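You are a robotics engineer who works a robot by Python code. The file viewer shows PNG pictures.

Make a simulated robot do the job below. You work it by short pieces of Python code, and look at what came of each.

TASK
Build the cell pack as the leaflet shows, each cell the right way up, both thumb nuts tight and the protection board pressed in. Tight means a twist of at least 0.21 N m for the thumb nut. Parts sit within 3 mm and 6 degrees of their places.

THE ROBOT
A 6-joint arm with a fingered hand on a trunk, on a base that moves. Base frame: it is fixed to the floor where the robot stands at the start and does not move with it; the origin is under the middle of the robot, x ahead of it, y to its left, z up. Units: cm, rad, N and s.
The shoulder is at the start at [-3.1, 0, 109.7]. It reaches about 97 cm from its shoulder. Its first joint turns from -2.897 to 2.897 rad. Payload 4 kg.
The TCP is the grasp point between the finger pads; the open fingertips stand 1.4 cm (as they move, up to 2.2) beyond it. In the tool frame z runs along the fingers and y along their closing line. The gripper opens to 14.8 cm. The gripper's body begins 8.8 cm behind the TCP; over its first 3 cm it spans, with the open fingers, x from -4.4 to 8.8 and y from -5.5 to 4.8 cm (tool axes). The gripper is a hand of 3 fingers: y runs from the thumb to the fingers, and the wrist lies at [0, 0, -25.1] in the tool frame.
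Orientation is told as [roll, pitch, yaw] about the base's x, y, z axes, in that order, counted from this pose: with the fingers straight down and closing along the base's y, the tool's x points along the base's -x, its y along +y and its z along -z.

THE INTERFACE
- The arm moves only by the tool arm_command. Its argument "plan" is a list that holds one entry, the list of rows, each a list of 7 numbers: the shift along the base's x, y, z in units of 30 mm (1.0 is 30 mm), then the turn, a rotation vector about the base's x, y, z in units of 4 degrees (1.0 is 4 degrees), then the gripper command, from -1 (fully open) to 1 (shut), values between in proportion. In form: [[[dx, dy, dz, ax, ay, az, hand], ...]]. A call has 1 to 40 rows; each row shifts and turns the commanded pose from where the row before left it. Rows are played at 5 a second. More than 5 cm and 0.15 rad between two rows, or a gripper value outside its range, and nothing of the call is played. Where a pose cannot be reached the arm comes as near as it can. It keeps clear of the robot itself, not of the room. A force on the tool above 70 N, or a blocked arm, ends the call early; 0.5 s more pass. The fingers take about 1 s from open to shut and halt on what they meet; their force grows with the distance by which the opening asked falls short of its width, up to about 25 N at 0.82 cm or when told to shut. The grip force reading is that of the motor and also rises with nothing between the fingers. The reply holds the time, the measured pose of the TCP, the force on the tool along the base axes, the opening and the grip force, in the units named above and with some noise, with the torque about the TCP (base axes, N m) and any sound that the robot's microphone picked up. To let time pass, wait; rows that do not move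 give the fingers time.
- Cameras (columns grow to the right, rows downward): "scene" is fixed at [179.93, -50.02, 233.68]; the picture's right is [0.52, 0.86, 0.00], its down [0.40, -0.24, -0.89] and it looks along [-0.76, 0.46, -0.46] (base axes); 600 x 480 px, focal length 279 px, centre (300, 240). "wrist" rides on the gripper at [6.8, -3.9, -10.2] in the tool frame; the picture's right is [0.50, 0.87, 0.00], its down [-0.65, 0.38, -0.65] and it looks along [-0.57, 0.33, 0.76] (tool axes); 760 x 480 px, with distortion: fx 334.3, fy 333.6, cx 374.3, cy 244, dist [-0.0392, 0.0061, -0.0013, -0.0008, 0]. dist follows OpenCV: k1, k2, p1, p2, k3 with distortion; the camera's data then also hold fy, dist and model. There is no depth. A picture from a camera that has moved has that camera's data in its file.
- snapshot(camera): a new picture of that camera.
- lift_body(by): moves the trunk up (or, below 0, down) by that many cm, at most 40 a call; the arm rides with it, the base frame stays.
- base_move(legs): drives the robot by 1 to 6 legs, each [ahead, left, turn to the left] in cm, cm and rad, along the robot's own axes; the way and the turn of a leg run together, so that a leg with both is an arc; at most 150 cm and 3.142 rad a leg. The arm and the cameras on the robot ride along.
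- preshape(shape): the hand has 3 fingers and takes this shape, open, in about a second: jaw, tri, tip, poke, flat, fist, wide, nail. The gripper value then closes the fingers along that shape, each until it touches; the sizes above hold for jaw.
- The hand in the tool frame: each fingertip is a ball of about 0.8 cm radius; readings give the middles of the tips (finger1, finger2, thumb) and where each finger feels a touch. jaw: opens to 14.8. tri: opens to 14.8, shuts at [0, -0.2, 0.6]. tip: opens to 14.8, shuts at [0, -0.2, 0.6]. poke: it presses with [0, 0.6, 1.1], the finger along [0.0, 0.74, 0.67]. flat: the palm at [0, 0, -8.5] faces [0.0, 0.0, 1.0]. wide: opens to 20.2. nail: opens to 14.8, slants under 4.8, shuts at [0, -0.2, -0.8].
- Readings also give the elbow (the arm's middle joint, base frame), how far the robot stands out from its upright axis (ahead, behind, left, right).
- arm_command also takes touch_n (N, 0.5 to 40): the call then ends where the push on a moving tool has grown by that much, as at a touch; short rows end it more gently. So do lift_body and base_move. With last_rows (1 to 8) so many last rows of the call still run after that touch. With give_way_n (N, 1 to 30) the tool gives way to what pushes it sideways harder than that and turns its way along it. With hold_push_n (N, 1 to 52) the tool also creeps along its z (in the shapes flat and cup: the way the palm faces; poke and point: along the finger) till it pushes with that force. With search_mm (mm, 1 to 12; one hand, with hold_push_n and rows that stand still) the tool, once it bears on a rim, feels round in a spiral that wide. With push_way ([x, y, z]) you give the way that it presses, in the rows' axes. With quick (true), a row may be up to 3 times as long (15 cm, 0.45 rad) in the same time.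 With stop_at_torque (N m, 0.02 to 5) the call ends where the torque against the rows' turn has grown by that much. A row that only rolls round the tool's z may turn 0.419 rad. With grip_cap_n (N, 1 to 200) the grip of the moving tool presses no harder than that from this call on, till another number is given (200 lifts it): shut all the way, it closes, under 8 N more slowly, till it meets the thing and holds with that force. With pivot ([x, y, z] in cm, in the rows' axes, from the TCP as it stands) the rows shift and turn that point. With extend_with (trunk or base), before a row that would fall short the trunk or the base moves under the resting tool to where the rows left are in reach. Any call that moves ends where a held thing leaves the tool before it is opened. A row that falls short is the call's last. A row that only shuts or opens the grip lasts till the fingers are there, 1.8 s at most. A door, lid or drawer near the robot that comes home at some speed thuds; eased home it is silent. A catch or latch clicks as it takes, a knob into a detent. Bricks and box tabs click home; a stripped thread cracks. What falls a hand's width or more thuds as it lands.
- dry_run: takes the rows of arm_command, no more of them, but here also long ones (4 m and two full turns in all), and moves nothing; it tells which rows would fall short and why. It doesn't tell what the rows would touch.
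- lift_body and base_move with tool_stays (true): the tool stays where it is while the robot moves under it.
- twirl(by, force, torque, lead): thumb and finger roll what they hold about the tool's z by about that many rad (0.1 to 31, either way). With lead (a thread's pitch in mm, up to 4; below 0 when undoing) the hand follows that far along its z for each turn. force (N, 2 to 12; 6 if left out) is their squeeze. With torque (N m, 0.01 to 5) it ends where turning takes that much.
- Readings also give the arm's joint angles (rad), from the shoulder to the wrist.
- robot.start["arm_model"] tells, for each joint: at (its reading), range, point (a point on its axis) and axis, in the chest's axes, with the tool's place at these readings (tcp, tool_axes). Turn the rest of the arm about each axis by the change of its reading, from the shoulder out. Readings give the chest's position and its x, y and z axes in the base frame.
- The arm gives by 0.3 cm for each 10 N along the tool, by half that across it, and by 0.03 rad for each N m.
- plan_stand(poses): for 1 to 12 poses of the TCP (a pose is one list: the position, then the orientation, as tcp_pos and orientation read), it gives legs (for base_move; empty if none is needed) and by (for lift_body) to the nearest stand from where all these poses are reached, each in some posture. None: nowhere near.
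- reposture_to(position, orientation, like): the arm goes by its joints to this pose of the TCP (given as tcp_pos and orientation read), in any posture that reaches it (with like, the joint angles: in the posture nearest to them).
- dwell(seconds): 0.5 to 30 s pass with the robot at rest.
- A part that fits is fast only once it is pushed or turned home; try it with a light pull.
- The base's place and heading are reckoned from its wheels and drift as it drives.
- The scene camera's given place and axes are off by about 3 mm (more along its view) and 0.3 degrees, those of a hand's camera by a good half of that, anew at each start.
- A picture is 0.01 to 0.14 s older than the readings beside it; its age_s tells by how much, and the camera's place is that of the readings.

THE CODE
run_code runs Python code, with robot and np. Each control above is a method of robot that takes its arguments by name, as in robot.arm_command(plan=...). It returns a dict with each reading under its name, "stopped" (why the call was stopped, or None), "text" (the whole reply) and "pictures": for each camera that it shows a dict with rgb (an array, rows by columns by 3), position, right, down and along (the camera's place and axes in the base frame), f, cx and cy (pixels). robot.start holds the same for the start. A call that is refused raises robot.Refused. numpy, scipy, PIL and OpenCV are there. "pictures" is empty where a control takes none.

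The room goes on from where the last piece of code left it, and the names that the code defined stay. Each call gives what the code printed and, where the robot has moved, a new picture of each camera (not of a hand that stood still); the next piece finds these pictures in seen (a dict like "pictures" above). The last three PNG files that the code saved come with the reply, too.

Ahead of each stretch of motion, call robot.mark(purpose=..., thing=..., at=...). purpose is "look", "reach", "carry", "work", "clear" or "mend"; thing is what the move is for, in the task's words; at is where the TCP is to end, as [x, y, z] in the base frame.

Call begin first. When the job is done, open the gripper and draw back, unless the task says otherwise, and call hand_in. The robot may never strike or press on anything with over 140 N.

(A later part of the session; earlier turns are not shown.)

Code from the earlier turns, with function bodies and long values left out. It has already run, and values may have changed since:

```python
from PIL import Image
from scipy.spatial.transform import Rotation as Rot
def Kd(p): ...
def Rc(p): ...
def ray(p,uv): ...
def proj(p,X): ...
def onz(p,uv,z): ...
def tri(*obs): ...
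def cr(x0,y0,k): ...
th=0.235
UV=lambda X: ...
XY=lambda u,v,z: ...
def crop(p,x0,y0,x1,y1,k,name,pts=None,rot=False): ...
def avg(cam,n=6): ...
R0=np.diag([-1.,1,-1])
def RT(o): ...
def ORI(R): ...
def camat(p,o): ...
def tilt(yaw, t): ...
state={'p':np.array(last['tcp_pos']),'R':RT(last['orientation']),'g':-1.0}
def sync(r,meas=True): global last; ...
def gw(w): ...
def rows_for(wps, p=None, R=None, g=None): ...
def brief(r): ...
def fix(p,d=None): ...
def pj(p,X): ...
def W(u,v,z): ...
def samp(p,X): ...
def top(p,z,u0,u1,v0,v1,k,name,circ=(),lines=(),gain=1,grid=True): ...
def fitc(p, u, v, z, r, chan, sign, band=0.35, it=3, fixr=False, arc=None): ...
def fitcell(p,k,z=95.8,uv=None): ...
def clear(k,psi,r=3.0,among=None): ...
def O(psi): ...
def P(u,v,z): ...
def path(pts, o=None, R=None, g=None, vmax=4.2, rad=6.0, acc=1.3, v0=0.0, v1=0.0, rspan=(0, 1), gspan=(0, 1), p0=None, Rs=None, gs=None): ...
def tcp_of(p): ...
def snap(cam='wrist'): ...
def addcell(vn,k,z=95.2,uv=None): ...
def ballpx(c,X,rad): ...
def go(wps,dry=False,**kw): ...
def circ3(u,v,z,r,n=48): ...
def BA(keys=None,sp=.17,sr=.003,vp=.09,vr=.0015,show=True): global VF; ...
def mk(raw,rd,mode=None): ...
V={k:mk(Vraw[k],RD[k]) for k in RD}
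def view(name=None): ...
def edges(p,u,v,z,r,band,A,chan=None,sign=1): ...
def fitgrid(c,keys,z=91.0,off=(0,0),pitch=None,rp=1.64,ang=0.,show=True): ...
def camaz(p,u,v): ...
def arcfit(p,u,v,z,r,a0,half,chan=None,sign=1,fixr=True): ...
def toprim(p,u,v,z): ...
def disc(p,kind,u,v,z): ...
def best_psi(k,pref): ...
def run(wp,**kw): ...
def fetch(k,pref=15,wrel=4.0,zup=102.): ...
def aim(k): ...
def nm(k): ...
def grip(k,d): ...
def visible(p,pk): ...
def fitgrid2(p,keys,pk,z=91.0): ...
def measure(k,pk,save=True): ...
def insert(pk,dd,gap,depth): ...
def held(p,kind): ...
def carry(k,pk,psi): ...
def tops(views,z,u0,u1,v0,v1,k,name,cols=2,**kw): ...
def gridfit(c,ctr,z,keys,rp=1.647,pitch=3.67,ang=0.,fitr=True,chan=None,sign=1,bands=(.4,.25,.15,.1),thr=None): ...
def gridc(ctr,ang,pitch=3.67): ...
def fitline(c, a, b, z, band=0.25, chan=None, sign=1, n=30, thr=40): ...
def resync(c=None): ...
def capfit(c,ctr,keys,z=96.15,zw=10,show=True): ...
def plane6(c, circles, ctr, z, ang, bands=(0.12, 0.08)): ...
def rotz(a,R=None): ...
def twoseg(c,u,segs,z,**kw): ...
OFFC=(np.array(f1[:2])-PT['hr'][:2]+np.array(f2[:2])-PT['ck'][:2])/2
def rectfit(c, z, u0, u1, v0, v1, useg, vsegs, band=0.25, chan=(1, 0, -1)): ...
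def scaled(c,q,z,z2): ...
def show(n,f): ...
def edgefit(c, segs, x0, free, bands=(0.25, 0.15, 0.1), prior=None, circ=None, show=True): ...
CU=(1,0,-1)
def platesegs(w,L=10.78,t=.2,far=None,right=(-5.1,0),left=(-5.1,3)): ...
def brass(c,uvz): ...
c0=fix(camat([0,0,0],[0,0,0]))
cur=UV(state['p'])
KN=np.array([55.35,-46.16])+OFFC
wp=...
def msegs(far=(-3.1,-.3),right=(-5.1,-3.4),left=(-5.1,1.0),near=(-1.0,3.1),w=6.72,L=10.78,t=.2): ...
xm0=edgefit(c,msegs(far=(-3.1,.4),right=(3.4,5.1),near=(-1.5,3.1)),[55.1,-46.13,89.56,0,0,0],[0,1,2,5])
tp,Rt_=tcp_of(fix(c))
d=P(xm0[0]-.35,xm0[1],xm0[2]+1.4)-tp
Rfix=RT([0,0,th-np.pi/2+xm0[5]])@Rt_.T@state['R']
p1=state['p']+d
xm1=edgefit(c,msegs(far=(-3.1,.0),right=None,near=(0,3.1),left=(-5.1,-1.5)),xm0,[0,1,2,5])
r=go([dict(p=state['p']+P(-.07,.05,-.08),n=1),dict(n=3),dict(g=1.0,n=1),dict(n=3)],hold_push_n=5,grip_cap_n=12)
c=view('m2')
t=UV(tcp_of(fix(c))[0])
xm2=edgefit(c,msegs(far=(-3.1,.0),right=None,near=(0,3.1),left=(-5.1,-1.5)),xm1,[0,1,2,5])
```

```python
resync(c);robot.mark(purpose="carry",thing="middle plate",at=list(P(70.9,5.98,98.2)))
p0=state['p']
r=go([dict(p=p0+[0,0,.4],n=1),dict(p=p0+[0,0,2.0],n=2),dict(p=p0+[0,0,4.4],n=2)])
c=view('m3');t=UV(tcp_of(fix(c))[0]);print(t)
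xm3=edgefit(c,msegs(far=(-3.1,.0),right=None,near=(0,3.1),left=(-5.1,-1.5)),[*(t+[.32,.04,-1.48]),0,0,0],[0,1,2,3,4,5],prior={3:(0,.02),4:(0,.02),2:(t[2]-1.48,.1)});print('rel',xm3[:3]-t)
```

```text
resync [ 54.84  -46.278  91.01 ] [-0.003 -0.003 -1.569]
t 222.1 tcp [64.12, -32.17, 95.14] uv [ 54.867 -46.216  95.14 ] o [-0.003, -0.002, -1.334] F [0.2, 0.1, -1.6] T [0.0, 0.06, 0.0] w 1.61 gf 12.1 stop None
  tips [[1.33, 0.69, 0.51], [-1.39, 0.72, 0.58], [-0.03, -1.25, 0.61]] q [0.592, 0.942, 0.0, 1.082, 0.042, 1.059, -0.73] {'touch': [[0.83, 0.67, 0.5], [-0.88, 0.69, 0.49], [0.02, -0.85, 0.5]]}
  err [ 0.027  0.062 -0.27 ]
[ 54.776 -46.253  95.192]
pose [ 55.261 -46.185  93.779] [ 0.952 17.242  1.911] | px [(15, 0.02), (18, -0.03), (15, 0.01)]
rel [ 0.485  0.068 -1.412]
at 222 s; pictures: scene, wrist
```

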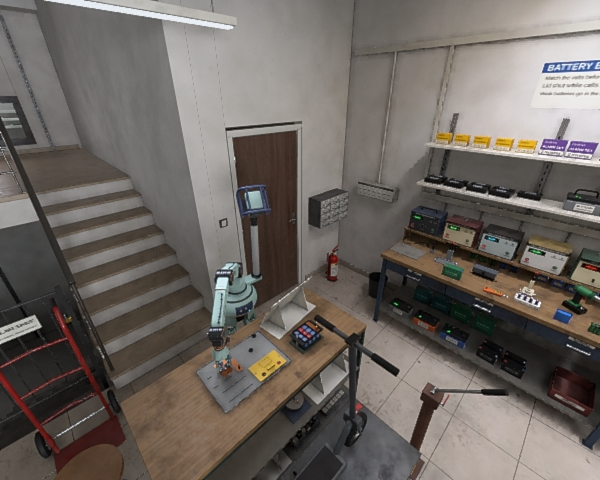

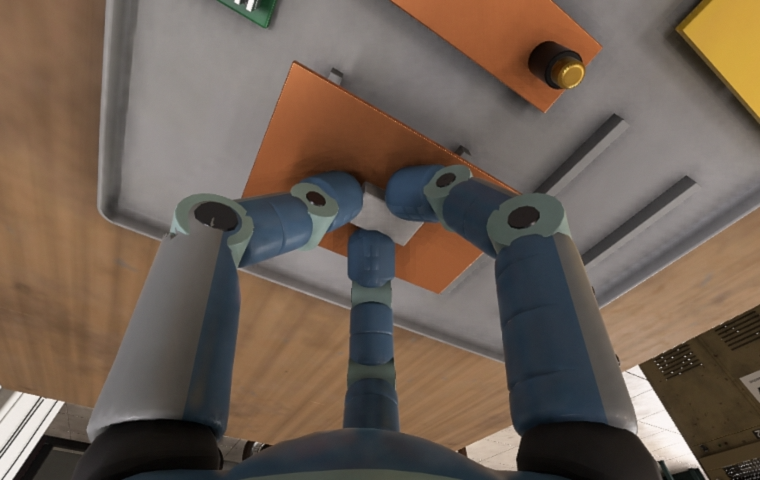

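```python
HCc=np.array([71.21,5.98])
tg=P(HCc[0]-.52,HCc[1]-.2,100.05);cur=UV(state['p'])
wp=path([P(cur[0]+1,cur[1]+1,99.5),P(68,-16,102.3),P(UV(tg)[0],4.5,102.3),tg],o=O(-90),rad=[3,8,2.5],vmax=3.8,acc=1.0)
r=run(wp);c=view('m4');t=UV(tcp_of(fix(c))[0]);print(t)
xm4=edgefit(c,msegs(far=(-3.1,.0),right=None,near=(0,3.1),left=(-5.1,-1.5)),[*(t+[.55,.07,-1.41]),0,.017,0],[0,1,2,3,4,5],prior={3:(0,.02),4:(0.017,.02),2:(t[2]-1.42,.1)});print('rel',xm4[:3]-t)
top(c,97.53,64,79,-3.5,17,70,'a.png',gain=1.7)
```

```text
t 226.4 tcp [67.45, 22.1, 99.79] uv [70.742  5.787 99.79 ] o [0.002, 0.002, -1.336] F [-0.2, -0.1, -1.6] T [0.03, 0.01, 0.02] w 1.67 gf 12.3 stop None
  tips [[1.24, 0.83, 0.52], [-1.3, 0.77, 0.57], [-0.02, -1.23, 0.38]] q [-0.264, 0.904, 0.0, 0.998, -0.019, 1.169, 0.152] {'touch': [[0.82, 0.69, 0.52], [-0.77, 0.83, 0.56], [-0.02, -0.74, 0.51]]}
  err [ 0.052  0.007 -0.26 ]
[70.696  5.784 99.815]
pose [71.239  5.889 98.429] [18.914 32.13   1.428] | px [(15, -0.01), (18, -0.05), (15, 0.0)]
rel [ 0.544  0.105 -1.386]
at 226 s; pictures: scene, wrist, a.png
```

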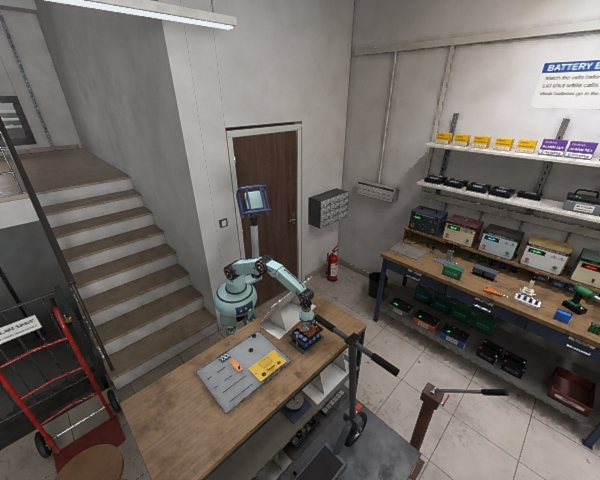

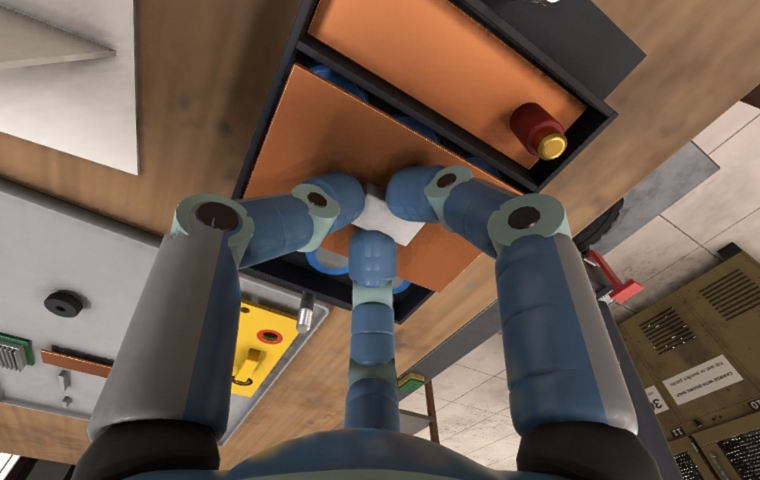

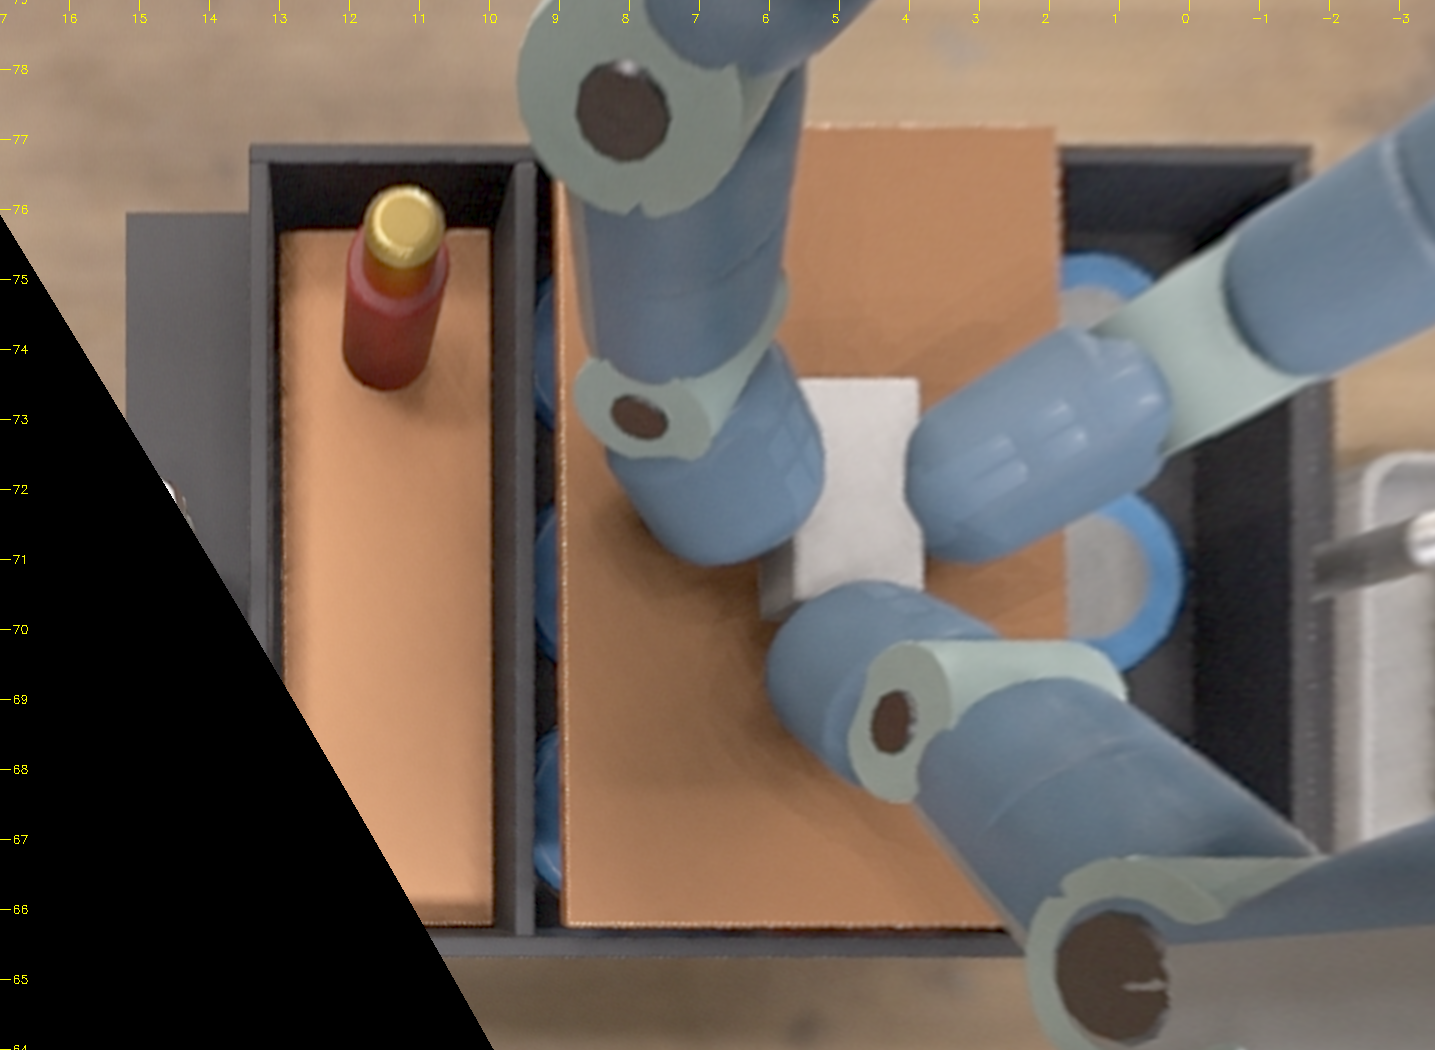

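```python
hs=[((-5.815,-2.5,0),(-5.815,4.5,0),None,1),((5.815,3.8,0),(5.815,7.4,0),None,1),((5.815,-7.3,0),(5.815,-4.4,0),None,1),((-1,7.3,0),(5.2,7.3,0),None,1),((-5,3.52,0),(5,3.52,0),None,1),((-3.5,-7.6,0),(2,-7.6,0),None,1),((4.6,7.6,0),(5.7,7.6,0),None,1)]
xh=edgefit(c,[s for i,s in enumerate(hs) if i!=5],[71.12,5.83,97.5,0,0,0],[0,1,2,5],bands=(.13,.1))
xm4=edgefit(c,msegs(far=(-3.1,.0),right=(-.5,0.0),near=(-2.5,3.1),left=(-5.1,5))+[((2.8,-3.36,0),(5.1,-3.36,0),CU,1)],xm4,[0,1,2,3,4,5],prior={3:(0,.02),4:(0.017,.02),2:(t[2]-1.42,.1)},bands=(.15,.1))
R=Rot.from_rotvec(xm4[3:]).as_matrix();print('corners rel holder',*[xm4[:3]+R@[a,b_,-.2]-xh[:3] for a in(-5.39,5.39) for b_ in (-3.36,3.36)])
```

```text
pose [71.14   5.848 97.511] [ 0.     0.    -1.194] | px [(35, 0.02), (18, -0.04), (14, -0.05), (31, -1.13), (50, 0.09), (6, -0.1)]
pose [71.229  5.846 98.357] [ 5.177 22.49   1.351] | px [(28, 0.02), (49, -0.03), (15, -0.04), (4, -0.02), (11, 0.01)]
corners rel holder [-5.3   -3.369  0.749] [-5.308  3.351  0.784] [ 5.477 -3.354  0.507] [5.469 3.366 0.541]
at 226 s; pictures: none, as the robot has not moved
```

```python
p0=state['p']+P(-.09,0,0)
r=go([dict(p=p0+[0,0,-.2],R=rotz(-.0025),n=1),dict(p=p0+[0,0,-1.0],n=3),dict(p=p0+[0,0,-1.95],n=3)],touch_n=3)
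c=view('m5');t=UV(tcp_of(fix(c))[0]);print(t)
assert t[2]<98.15
cur=UV(state['p'])
robot.mark(purpose="clear",thing="middle plate",at=list(P(cur[0],cur[1],102.5)))
go([dict(g=gw(2.8),n=1)],quiet=True)
f=brass(V['m0'],(58.65,-38.5,92.3));print(np.array(f[:4]));BP=np.array([xm0[0]+3.54,-38.5])
robot.mark(purpose="reach",thing="plate with black post",at=list(P(*BP,91.6)))
wp=path([P(cur[0],cur[1],102.4),P(68,-12,102.4),P(*BP,98.5),P(*BP,94.2)],o=O(-90),g=gw(2.7),rad=[1.8,10,3.5],vmax=4.5,acc=1.3)
r=run(wp);c=view('k0');t=UV(tcp_of(fix(c))[0]);print(t)
xk0=edgefit(c,platesegs(3.23,far=(.7,1.4),right=(-5.1,.5),left=(-5.1,5)),[xm0[0],-38.48,89.56,0,0,0],[0,1,2,5],bands=(.35,.2,.1))
print(np.array(brass(c,(xk0[0]+3.55,xk0[1],xk0[2]+2.75))[:4]))
```

```text
t 228.1 tcp [67.39, 22.04, 97.99] uv [70.67   5.743 97.99 ] o [0.002, 0.002, -1.336] F [0.1, 0.5, -1.2] T [0.0, 0.04, 0.01] w 1.62 gf 12.3 stop None
  tips [[1.24, 0.83, 0.52], [-1.3, 0.77, 0.57], [-0.03, -1.2, 0.48]] q [-0.262, 0.92, 0.0, 1.023, -0.019, 1.127, 0.152] {'touch': [[0.78, 0.81, 0.46], [-0.73, 0.77, 0.51], [-0.05, -0.76, 0.5]]}
  err [ 0.07  -0.037 -0.11 ]
[70.615  5.736 97.976]
  err [ 0.07  -0.037 -0.1  ]
[ 58.631 -38.51    0.45    0.016]
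t 232.7 tcp [66.17, -23.74, 94.02] uv [ 58.824 -38.495  94.02 ] o [0.002, 0.002, -1.336] F [0.0, -0.2, -0.2] T [0.01, 0.02, 0.02] w 2.87 gf 0.0 stop None
  tips [[1.88, 1.08, 0.63], [-1.78, 1.18, 0.61], [-0.05, -2.18, 0.63]] q [0.459, 0.911, 0.0, 1.18, 0.04, 0.99, -0.599] {}
  err [ 0.188  0.005 -0.18 ]
[ 58.773 -38.469  93.97 ]
pose [ 55.028 -38.8    89.021] [ 0.     0.    10.771] | px [(13, 0.24), (28, 0.7), (50, -0.3), (6, -1.39)]
[ 58.333 -38.501   0.45    0.026]
at 233 s; pictures: scene, wrist
```

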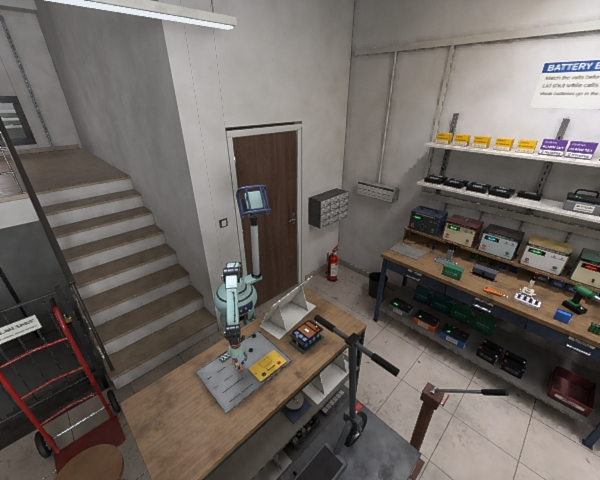

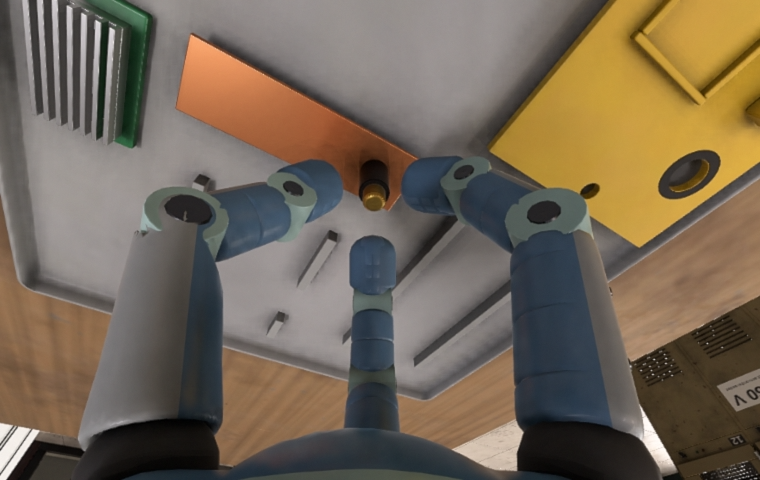

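```python
import inspect
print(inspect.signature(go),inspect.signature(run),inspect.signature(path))
c=V['k0'];print(UV(tcp_of(fix(c))[0]),xk0)
x=edgefit(c,platesegs(3.23,far=(-1.3,-.8)),[58.63-3.51,-38.5,89.56,0,0,0],[0,1,5],bands=(.35,.2,.1))
print(x[:2]+3.51*np.array([np.cos(x[5]),np.sin(x[5])]))
x2=edgefit(c,platesegs(3.23),[58.63-3.51,-38.5,89.45,0,0,0],[0,1,5],bands=(.35,.2,.1))
print(x2[:2]+3.51*np.array([np.cos(x2[5]),np.sin(x2[5])]))
print(brass(c,(58.63,-38.5,92.25)))
top(c,89.5,46,64,-46,-30,40,'a.png',circ=[(58.63,-38.5,.6)],lines=[[(x[0]+a,x[1]+b) for a,b in [(-5.39,-1.615),(5.39,-1.615),(5.39,1.615),(-5.39,1.615),(-5.39,-1.615)]]])
Image.fromarray(c['rgb']).save('b.png')
```

```text
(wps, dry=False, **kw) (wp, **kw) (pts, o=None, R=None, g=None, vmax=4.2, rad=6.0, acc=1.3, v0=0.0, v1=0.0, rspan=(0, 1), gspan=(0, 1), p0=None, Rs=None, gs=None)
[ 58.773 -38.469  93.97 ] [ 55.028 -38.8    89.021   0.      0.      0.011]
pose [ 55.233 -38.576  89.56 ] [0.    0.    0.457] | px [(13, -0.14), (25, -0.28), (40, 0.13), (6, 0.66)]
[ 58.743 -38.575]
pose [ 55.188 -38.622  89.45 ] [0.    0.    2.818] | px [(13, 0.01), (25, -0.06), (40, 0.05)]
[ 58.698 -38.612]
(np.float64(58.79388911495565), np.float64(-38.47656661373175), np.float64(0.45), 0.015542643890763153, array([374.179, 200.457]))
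at 233 s; pictures: a.png, b.png
```

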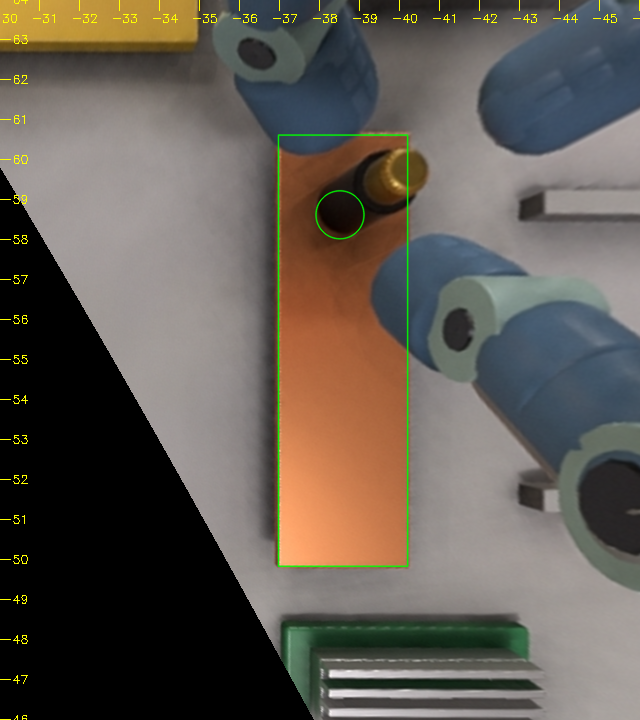

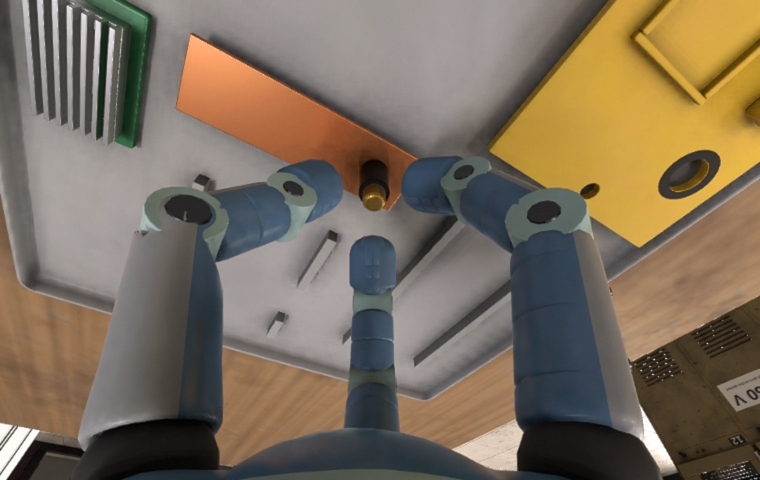

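```python
robot.mark(purpose='reach',thing='plate with black post',at=list(P(58.74,-38.56,91.63)))
d=P(58.74,-38.56,91.63)-tcp_of(fix(c))[0]
p0=state['p'].copy()
r=go([dict(p=p0+d*np.array([1,1,.55])),dict(p=p0+d)],touch_n=4)
r=go([dict(g=1),dict(n=2)],grip_cap_n=16)
c=view('k1');print(UV(tcp_of(fix(c))[0]),c['tips'])
x=edgefit(c,platesegs(3.23),[55.23,-38.58,89.56,0,0,0],[0,1,5],bands=(.35,.2,.1))
```

```text
t 234.0 tcp [66.11, -23.87, 91.52] uv [ 58.735 -38.607  91.52 ] o [0.002, 0.002, -1.336] F [-0.1, 1.0, -0.5] T [-0.03, -0.01, -0.02] w 2.87 gf 0.0 stop None
  tips [[1.88, 1.08, 0.63], [-1.78, 1.18, 0.61], [-0.05, -2.18, 0.63]] q [0.459, 0.946, 0.0, 1.185, 0.042, 0.949, -0.6] {}
  err [ 0.132 -0.016 -0.34 ]
t 235.9 tcp [66.11, -23.88, 91.51] uv [ 58.733 -38.617  91.51 ] o [0.004, 0.002, -1.336] F [0.2, -0.1, -0.3] T [0.03, -0.02, -0.01] w 0.99 gf 16.7 stop None
  tips [[1.18, 0.58, 0.45], [-1.0, 0.51, 0.62], [0.05, -1.17, 0.58]] q [0.461, 0.946, 0.0, 1.185, 0.042, 0.948, -0.6] {'touch': [[0.69, 0.27, 0.49], [-0.61, 0.26, 0.57], [0.1, -0.59, 0.53]]}
  err [ 0.13  -0.026 -0.35 ]
[ 58.655 -38.523  91.482] [[ 1.18  0.58  0.45]
 [-1.    0.51  0.62]
 [ 0.05 -1.17  0.58]]
pose [ 55.086 -38.323  89.56 ] [  0.      0.    -12.667] | px [(13, 0.04), (25, -0.3), (40, 0.13)]
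at 236 s; pictures: scene, wrist
```

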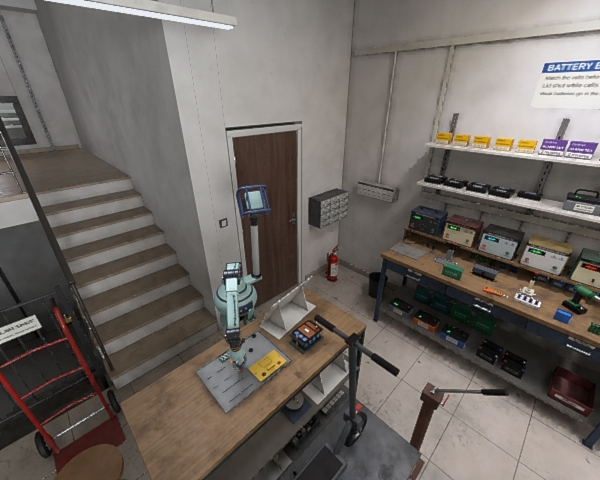

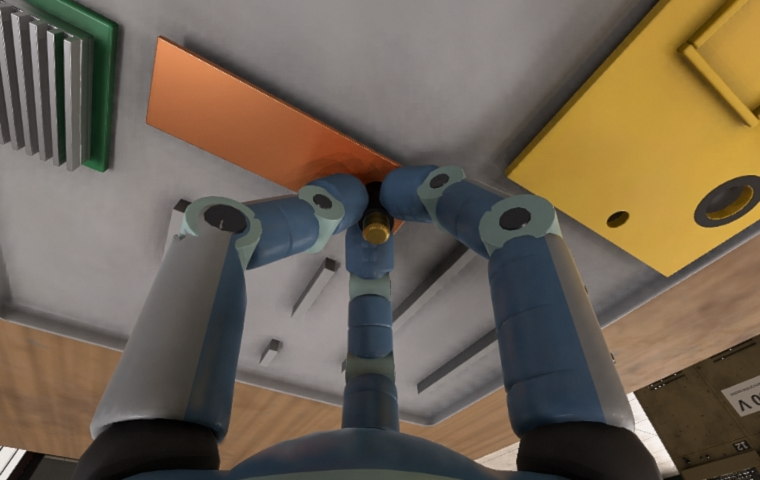

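```python
robot.mark(purpose='carry',thing='plate with black post',at=list(P(74.65,0.35,98.8)))
s=UV(state['p'])
wp=path([P(s[0],s[1],97.5),P(68,-22,103),P(74.6,0.3,103.2),P(74.6,0.3,100.8)],vmax=3.6,rad=3.0,acc=1.0)
print(len(wp))
for w in wp: print(np.round(UV(w['p']),1),end=' ')
r=run(wp)
c=view('k2');print(UV(tcp_of(fix(c))[0]),c['tips'])
```

```text
17
[ 58.6 -38.6  92.6] [ 58.6 -38.6  94.2] [ 58.9 -38.   96.8] [ 60.4 -35.4  98.6] [ 62.1 -32.4  99.5] [ 63.8 -29.4 100.5] [ 65.5 -26.4 101.5] [ 67.2 -23.4 102.5] [ 68.5 -20.1 103. ] [ 69.6 -16.7 103. ] [ 70.6 -13.3 103.1] [ 71.6  -9.8 103.1] [ 72.6  -6.4 103.1] [ 73.6  -3.  103.2] [ 74.3  -0.6 102.7] [ 74.6   0.2 101.4] [ 74.6   0.3 100.8] t 239.8 tcp [72.53, 17.66, 100.67] uv [ 74.648   0.287 100.67 ] o [0.002, 0.002, -1.336] F [-0.5, -0.1, -1.5] T [-0.03, -0.02, -0.01] w 0.99 gf 16.5 stop None
  tips [[1.18, 0.58, 0.45], [-1.0, 0.51, 0.62], [-0.04, -0.85, 0.46]] q [-0.176, 1.042, 0.0, 0.698, -0.01, 1.332, 0.063] {'touch': [[0.69, 0.49, 0.43], [-0.46, 0.4, 0.6], [0.11, -0.52, 0.53]]}
  err [ 0.048 -0.013 -0.13 ]
[ 74.606   0.338 100.635] [[ 1.18  0.58  0.45]
 [-1.    0.51  0.62]
 [-0.04 -0.85  0.46]]
at 240 s; pictures: scene, wrist
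```

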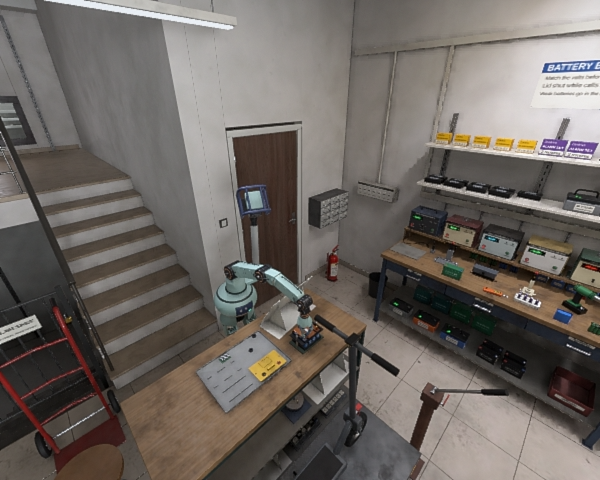

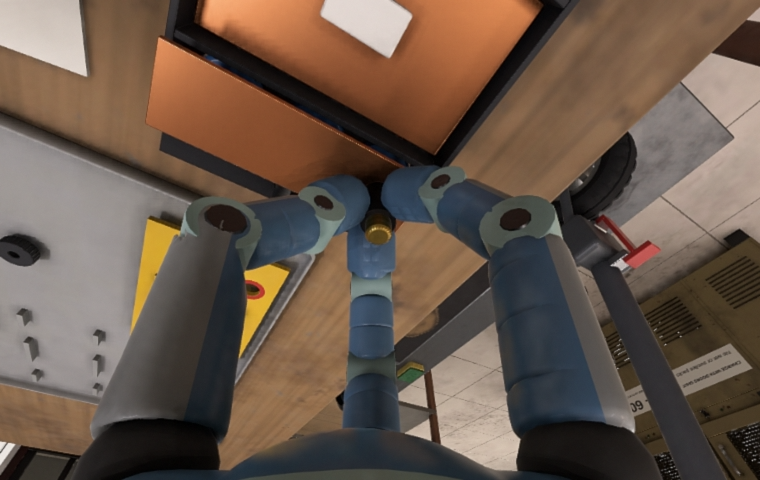

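```python
print(hs)
T,Rt=tcp_of(fix(c));Tu=UV(T)
b=brass(c,(74.6,0.4,Tu[2]+.75));print(b)
b1=brass(V['k1'],(58.65,-38.5,92.25));print(b1)
x=edgefit(c,platesegs(3.23),[71.05,0.5,98.6,0,-.02,0],[0,1,2,4,5],bands=(.35,.2,.1),circ=[((3.51,0,2.7),b[4],2)])
xk2=x.copy()
try:
    h=edgefit(c,hs,[71.17,5.9,97.52,0,0,0],[0,1,5],bands=(.25,.15,.1))
except Exception as e: print(e)
def box(cu,cv,a,b,ang=0):
    R=np.array([[np.cos(ang),-np.sin(ang)],[np.sin(ang),np.cos(ang)]]);return [np.array([cu,cv])+R@np.array(q) for q in [(-a,-b),(a,-b),(a,b),(-a,b),(-a,-b)]]
top(c,97.5,63,79,-4,12,50,'a.png',gain=1.8,lines=[box(71.17,5.9,5.815,7.6),box(71.17,5.9,5.5,3.52),box(71.17,5.9-5.56,5.5,1.74)])
```

```text
[((-5.815, -2.5, 0), (-5.815, 4.5, 0), None, 1), ((5.815, 3.8, 0), (5.815, 7.4, 0), None, 1), ((5.815, -7.3, 0), (5.815, -4.4, 0), None, 1), ((-1, 7.3, 0), (5.2, 7.3, 0), None, 1), ((-5, 3.52, 0), (5, 3.52, 0), None, 1), ((-3.5, -7.6, 0), (2, -7.6, 0), None, 1), ((4.6, 7.6, 0), (5.7, 7.6, 0), None, 1)]
(np.float64(74.67776009236518), np.float64(0.517629546621737), np.float64(0.45), 0.026350904992144014, array([377.974, 234.814]))
(np.float64(58.6541361337964), np.float64(-38.353899785732956), np.float64(0.45), 0.012930184700810643, array([376.131, 234.573]))
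pose [71.099  0.605 98.804] [  0.     15.919 -13.335] | px [(13, -0.02), (25, 0.02), (40, 0.04), (2, 0.02)]
pose [71.184  5.699 97.52 ] [ 0.    0.   -5.58] | px [0, (2, -0.1), (11, -0.01), 0, (1, -0.27), (27, -0.04), 0]
at 240 s; pictures: a.png
```

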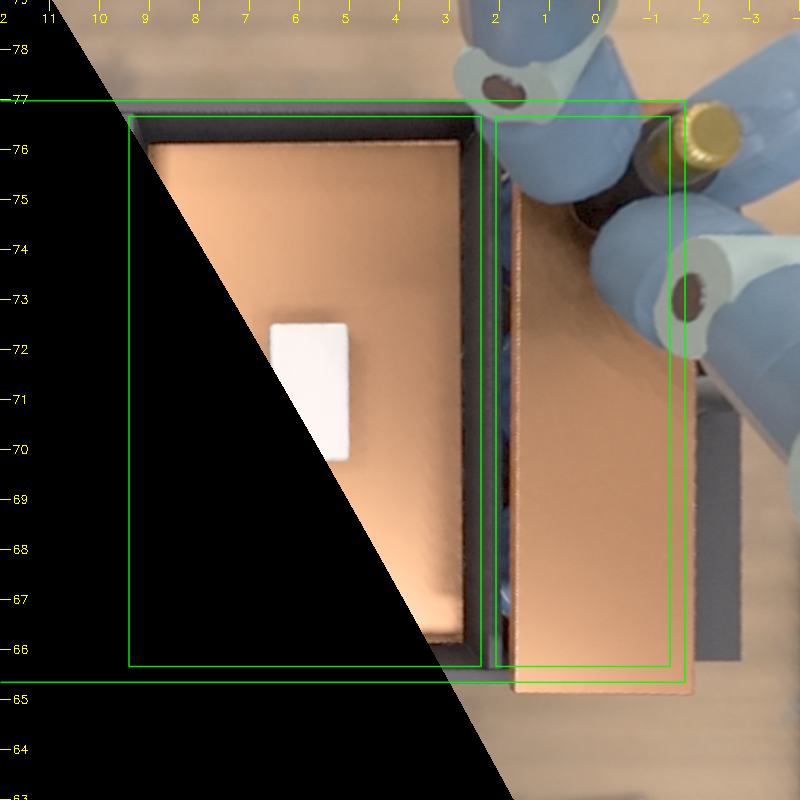

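```python
for z in (97.52,97.38):
    print(z)
    for nm,a,b in [('rib L',(66.3,2.33),(74.5,2.33)),('rib R',(66.3,2.03),(74.5,2.03)),('far out',(76.98,3.5),(76.98,9)),('far in',(76.7,3.0),(76.7,9)),('near out',(65.37,1.8),(65.37,2.8))]:
        try: print(nm,fitline(c,a,b,z,band=.14,thr=15))
        except Exception as e: print(nm,e)
top(c,97.5,64.5,72,-0.5,5,120,'a.png',gain=2.2)
top(c,97.5,71,78,-0.5,6,120,'b.png',gain=2.2)
# middle plate outline
for z in (96.37,96.25):
  for nm,a,b in [('far',(76.5,3),(76.5,9)),('right',(66.5,2.5),(76,2.5))]:
    print(z,nm,fitline(c,a,b,z,band=.3,chan=None))
```

```text
97.52
rib L (array([70.4  ,  2.234]), np.float64(0.004502899297277532), 30, 0.00882872277851559)
rib R (array([70.4  ,  1.979]), np.float64(0.0011445232011380653), 30, 0.00840231871784156)
far out (array([77.003,  6.25 ]), np.float64(-0.003423436207048372), 30, 0.0010587433420675306)
far in (array([76.748,  6.   ]), np.float64(-0.0011034634023048863), 30, 0.0012355578809299453)
near out (array([65.337,  2.3  ]), np.float64(-0.0023966460731932406), 30, 0.0024925120602378014)
97.38
rib L (array([70.4  ,  2.209]), np.float64(-0.0005419282224066621), 30, 0.0028626246757289878)
rib R (array([70.4  ,  1.925]), np.float64(9.728433105676922e-05), 30, 0.010907196261773243)
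far out (array([77.069,  6.25 ]), np.float64(-0.003318989080683073), 30, 0.0009889903435027561)
far in (array([76.811,  6.   ]), np.float64(-0.001180768972991845), 30, 0.0011596514064824426)
near out (array([65.281,  2.3  ]), np.float64(0.0006194465009814819), 30, 0.0021664908252048212)
96.37 far (array([76.598,  6.   ]), np.float64(0.013662833701213115), 30, 0.0006585350298252725)
96.37 right (array([71.25 ,  2.419]), np.float64(0.008049486143079035), 30, 0.0011755384517340567)
96.25 far (array([76.647,  6.   ]), np.float64(0.013625435222501257), 30, 0.0007518626057775452)
96.25 right (array([71.25,  2.38]), np.float64(0.007963977818040506), 30, 0.0012046300345007963)
at 240 s; pictures: a.png, b.png
```

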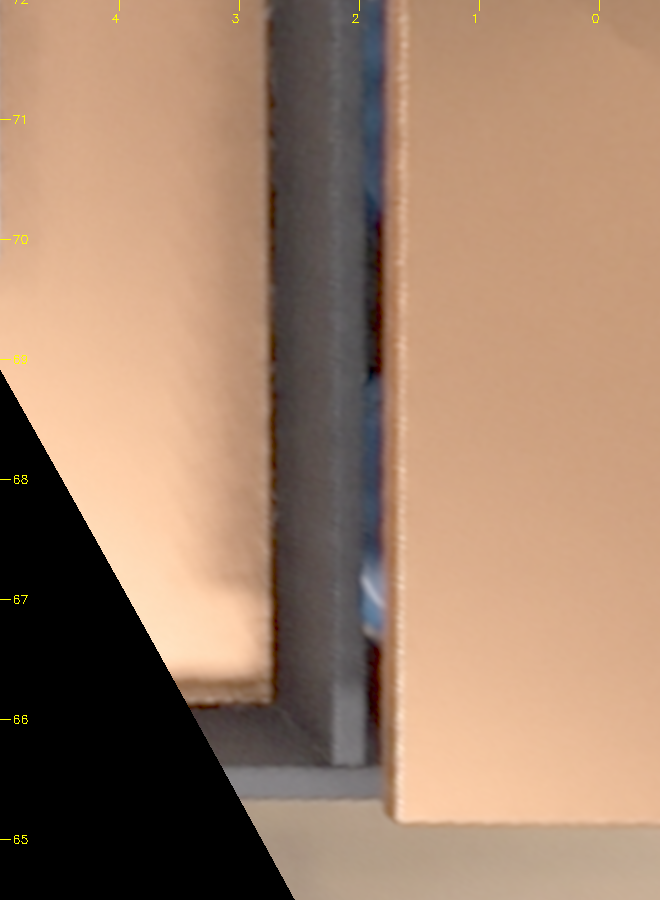

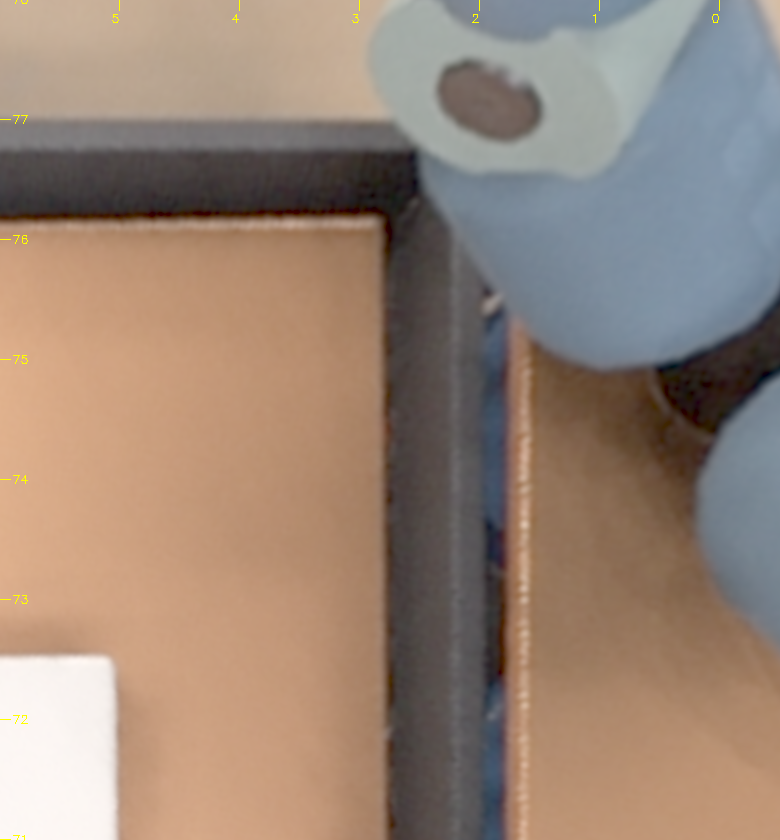

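```python
p0=state['p'].copy();R1=rotz(0.014)@state['R']
d=W(0.08,-0.34,0)
r=go([dict(p=p0+d+[0,0,-.4],R=R1),dict(p=p0+d+[0,0,-.75]),dict(p=p0+d+[0,0,-1.1]),dict(p=p0+d+[0,0,-1.45]),dict(p=p0+d+[0,0,-1.75])],touch_n=2)
c=view('k3');print(UV(tcp_of(fix(c))[0]),c['tips'])
T=UV(tcp_of(fix(c))[0])
x=edgefit(c,platesegs(3.23),[71.17,0.21,T[2]-1.88,0,0,0],[0,1,5],bands=(.2,.15,.1))
top(c,97.5,63,79,-4,8,50,'a.png',gain=1.8)
```

```text
t 240.6 tcp [72.53, 17.63, 100.59] uv [ 74.641   0.257 100.59 ] o [-0.09, 0.122, -1.343] F [-0.1, 1.1, -0.1] T [-0.03, -0.02, -0.04] w 1.0 gf 15.9 stop None
  tips [[1.24, 0.66, 0.65], [-1.0, 0.51, 0.62], [-0.05, -1.0, 0.44]] q [-0.131, 1.267, 0.0, 0.241, 0.113, 1.651, 0.021] {'touch': [[0.68, 0.49, 0.64], [-0.45, 0.45, 0.61], [0.05, -0.48, 0.34]]}
  err [-0.039  0.297  1.54 ]
[ 74.569   0.279 100.66 ] [[ 1.24  0.66  0.65]
 [-1.    0.51  0.62]
 [-0.05 -1.    0.44]]
pose [69.252  0.5   98.78 ] [ 0.     0.    -1.883] | px [0, (22, 0.45), (20, -0.34)]
at 241 s; pictures: scene, wrist, a.png
```

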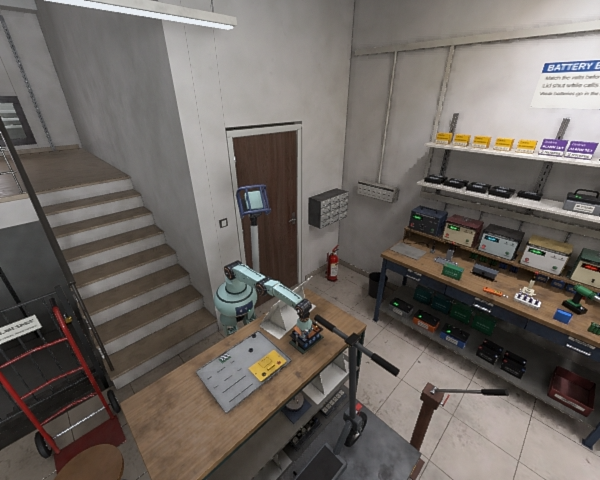

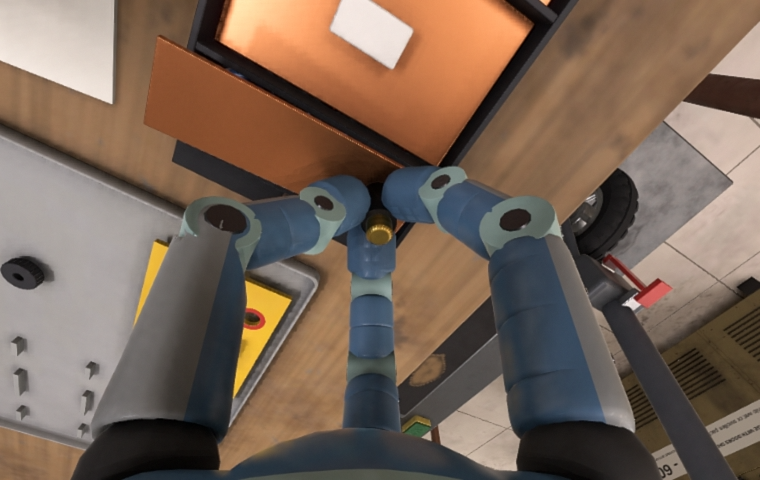

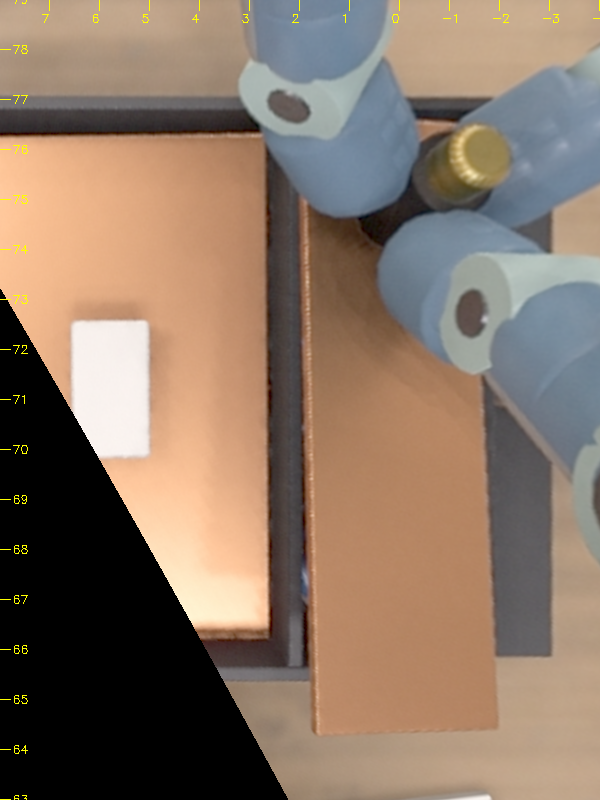

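```python
print(r['text']);print(state);print(R1);print(rotz(0.014));print(p0,d)
import dis
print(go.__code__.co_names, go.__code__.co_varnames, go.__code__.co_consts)
```

```text
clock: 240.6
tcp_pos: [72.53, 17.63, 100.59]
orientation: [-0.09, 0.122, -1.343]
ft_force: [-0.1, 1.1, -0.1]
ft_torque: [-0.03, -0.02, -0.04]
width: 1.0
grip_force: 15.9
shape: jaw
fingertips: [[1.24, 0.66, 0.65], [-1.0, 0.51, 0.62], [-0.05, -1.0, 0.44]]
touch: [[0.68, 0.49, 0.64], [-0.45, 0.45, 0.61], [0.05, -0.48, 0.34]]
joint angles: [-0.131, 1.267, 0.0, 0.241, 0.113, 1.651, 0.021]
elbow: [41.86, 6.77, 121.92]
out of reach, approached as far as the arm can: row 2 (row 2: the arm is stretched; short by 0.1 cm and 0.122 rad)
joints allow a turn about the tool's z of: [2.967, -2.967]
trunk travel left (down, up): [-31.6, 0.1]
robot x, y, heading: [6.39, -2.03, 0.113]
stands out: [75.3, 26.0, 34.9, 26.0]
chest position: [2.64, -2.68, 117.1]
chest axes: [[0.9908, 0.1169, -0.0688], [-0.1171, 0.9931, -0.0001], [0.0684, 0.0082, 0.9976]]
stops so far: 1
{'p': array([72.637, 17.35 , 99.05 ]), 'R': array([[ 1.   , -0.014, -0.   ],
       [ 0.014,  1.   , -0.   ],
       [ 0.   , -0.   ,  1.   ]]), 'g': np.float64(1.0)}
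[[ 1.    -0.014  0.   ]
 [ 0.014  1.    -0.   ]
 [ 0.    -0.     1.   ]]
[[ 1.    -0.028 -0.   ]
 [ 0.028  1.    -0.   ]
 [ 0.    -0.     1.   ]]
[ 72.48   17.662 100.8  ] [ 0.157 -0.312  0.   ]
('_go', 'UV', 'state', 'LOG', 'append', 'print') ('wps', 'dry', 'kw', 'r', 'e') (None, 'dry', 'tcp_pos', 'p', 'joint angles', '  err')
at 241 s; pictures: none, as the robot has not moved
```

```python
sync(r);print(state)
robot.mark(purpose='mend',thing='plate with black post',at=list(P(74.69,0.0,100.3)))
Rtar=Rot.from_rotvec([0,0,0.014]).as_matrix()@RT(O(-90))
print(Rtar, ORI(Rtar))
def safe(wps,maxang=0.5):
    R0=state['R']
    for w in wps:
        R=w['R'] if w.get('R') is not None else (RT(w['o']) if w.get('o') is not None else R0)
        assert R[2,2]<-0.9,('tool not down',R)
    return wps
tgt=P(74.648+0.08,0.287-0.34,100.35)
mid=Rot.from_rotvec(.5*Rot.from_matrix(Rtar@state['R'].T).as_rotvec()).as_matrix()@state['R']
r=go(safe([dict(p=(state['p']+tgt)/2+[0,0,.1],R=mid),dict(p=tgt,R=Rtar)]),touch_n=3)
c=view('k4');T=UV(tcp_of(fix(c))[0]);print(T,c['tips'])
x=edgefit(c,platesegs(3.23),[71.17,0.21,T[2]-1.88,0,0,0],[0,1,5],bands=(.3,.15,.1))
for nm,a,b in [('rib L',(66.3,2.25),(74.5,2.25)),('far out',(76.98,3.5),(76.98,9)),('far in',(76.75,3.0),(76.75,9))]:
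    try: print(nm,fitline(c,a,b,97.52,band=.14,thr=15))
    except Exception as e: print(nm,e)
top(c,97.5,63,79,-4,8,50,'a.png',gain=1.8)
```

```text
{'p': array([ 72.53,  17.63, 100.59]), 'R': array([[-0.224,  0.968, -0.115],
       [ 0.967,  0.236,  0.098],
       [ 0.122, -0.089, -0.989]]), 'g': np.float64(1.0)}
[[-0.246  0.969  0.   ]
 [ 0.969  0.246  0.   ]
 [ 0.     0.    -1.   ]] [ 0.     0.    -1.322]
t 241.5 tcp [72.56, 17.36, 100.37] uv [ 74.608  -0.012 100.37 ] o [-0.005, -0.003, -1.317] F [-0.6, 0.2, -0.4] T [0.02, -0.01, 0.0] w 1.0 gf 16.0 stop None
  tips [[1.24, 0.66, 0.65], [-0.97, 0.61, 0.62], [-0.05, -1.0, 0.44]] q [-0.171, 1.051, 0.0, 0.688, -0.014, 1.34, 0.038] {'touch': [[0.71, 0.5, 0.59], [-0.51, 0.34, 0.59], [0.13, -0.53, 0.4]]}
  err [-0.12   0.041  0.02 ]
[ 74.591  -0.059 100.328] [[ 1.24  0.66  0.65]
 [-0.97  0.61  0.62]
 [-0.05 -1.    0.44]]
pose [70.959  0.089 98.448] [ 0.     0.    21.073] | px [(13, 0.1), (25, 0.38), (40, -0.19)]
rib L (array([70.4 ,  2.23]), np.float64(0.0028081392343332246), 30, 0.002314814673805371)
far out (array([76.985,  6.25 ]), np.float64(-0.0024206557808477834), 30, 0.0007321810479494172)
far in (array([76.731,  6.   ]), np.float64(0.0002497230054744948), 30, 0.0010575353546489284)
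at 242 s; pictures: scene, wrist, a.png
```

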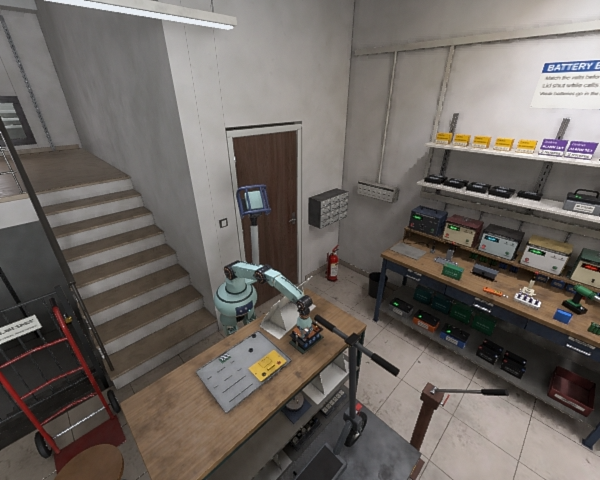

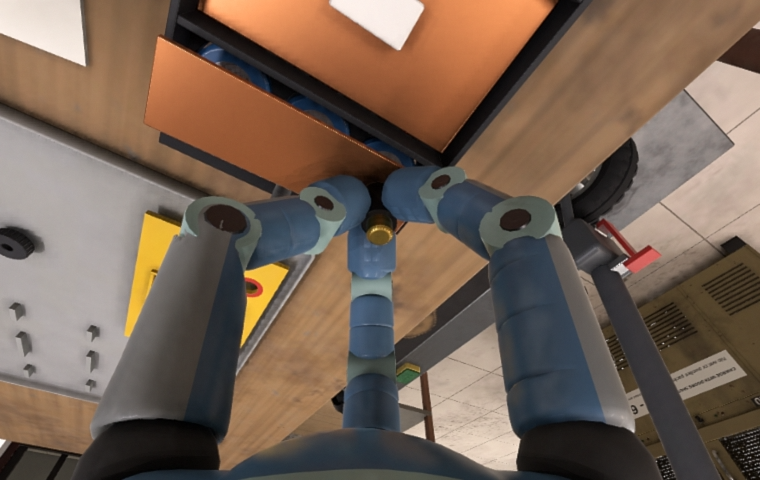

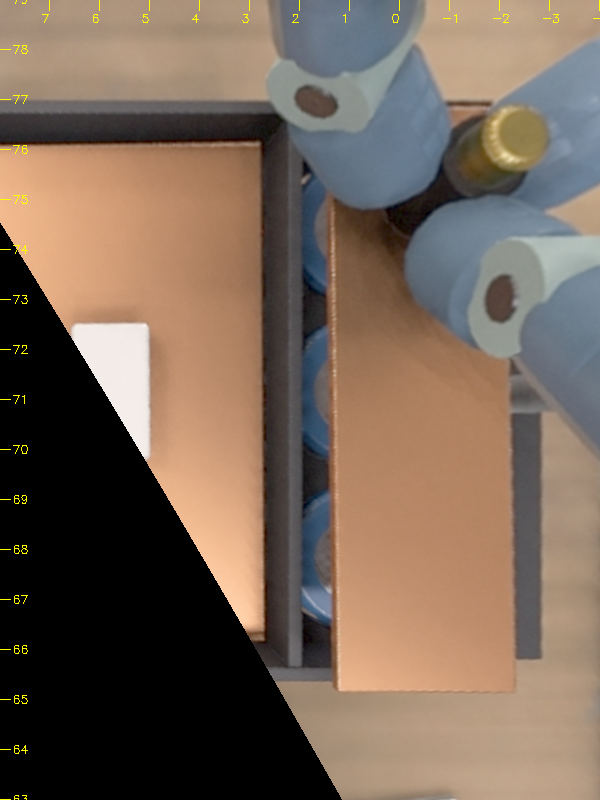

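```python
b=brass(c,(74.65,0.1,T[2]+.75));print(b)
for fr in ([0,1,2,4,5],[0,1,2,3,4,5]):
    x=edgefit(c,platesegs(3.23),[71.0,0.1,98.45,0,0,0.02],fr,bands=(.2,.1),circ=[((3.51,0,2.7),b[4],2)],prior={3:(0,.01)})
x=edgefit(c,platesegs(3.23,far=(0,.6)),[71.0,0.1,98.45,0,0,0.02],[0,1,2,4,5],bands=(.2,.1),circ=[((3.51,0,2.7),b[4],2)])
print(fitline(c,(65.37,1.6),(65.37,2.8),97.52,band=.14,thr=15),fitline(c,(65.6,1.45),(65.6,1.9),97.52,band=.14,thr=15))
print(fitline(c,(66.3,1.98),(74.5,1.98),97.52,band=.14,thr=15))
# calibration of the same fit on the tray, where the plate lay flat
c1=V['k1'];b1=brass(c1,(58.65,-38.4,92.25))
x1=edgefit(c1,platesegs(3.23),[55.1,-38.35,89.56,0,0,0.0],[0,1,2,4,5],bands=(.2,.1),circ=[((3.51,0,2.7),b1[4],2)])
top(c,97.5,74,78,-3,3,120,'a.png',gain=1.8)
```

```text
(np.float64(74.71171340693266), np.float64(0.15470866030694977), np.float64(0.45), 0.015890966842433685, array([379.499, 234.837]))
pose [71.091  0.126 98.504] [ 0.    51.569 -7.927] | px [(13, -0.05), (25, 0.0), (40, -0.01), (2, 0.01)]
pose [71.087  0.125 98.503] [-3.439 49.382 -7.259] | px [(13, -0.06), (25, -0.03), (40, 0.02), (2, -0.24)]
pose [71.091  0.126 98.504] [ 0.    51.569 -7.927] | px [(13, -0.05), (25, 0.0), (40, -0.01), 0, (2, 0.01)]
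(array([65.376,  2.2  ]), np.float64(0.005368320715016662), 25, 0.0029603178238536525) (array([65.644,  1.675]), np.float64(-0.015083500223023181), 30, 0.0018725488586799864)
(array([70.4 ,  1.97]), np.float64(0.00045257429817009573), 30, 0.005159145648038115)
pose [ 55.097 -38.356  89.484] [  0.    16.58 -19.18] | px [(13, -0.11), (25, -0.16), (40, 0.08), (2, -1.98)]
at 242 s; pictures: a.png
```

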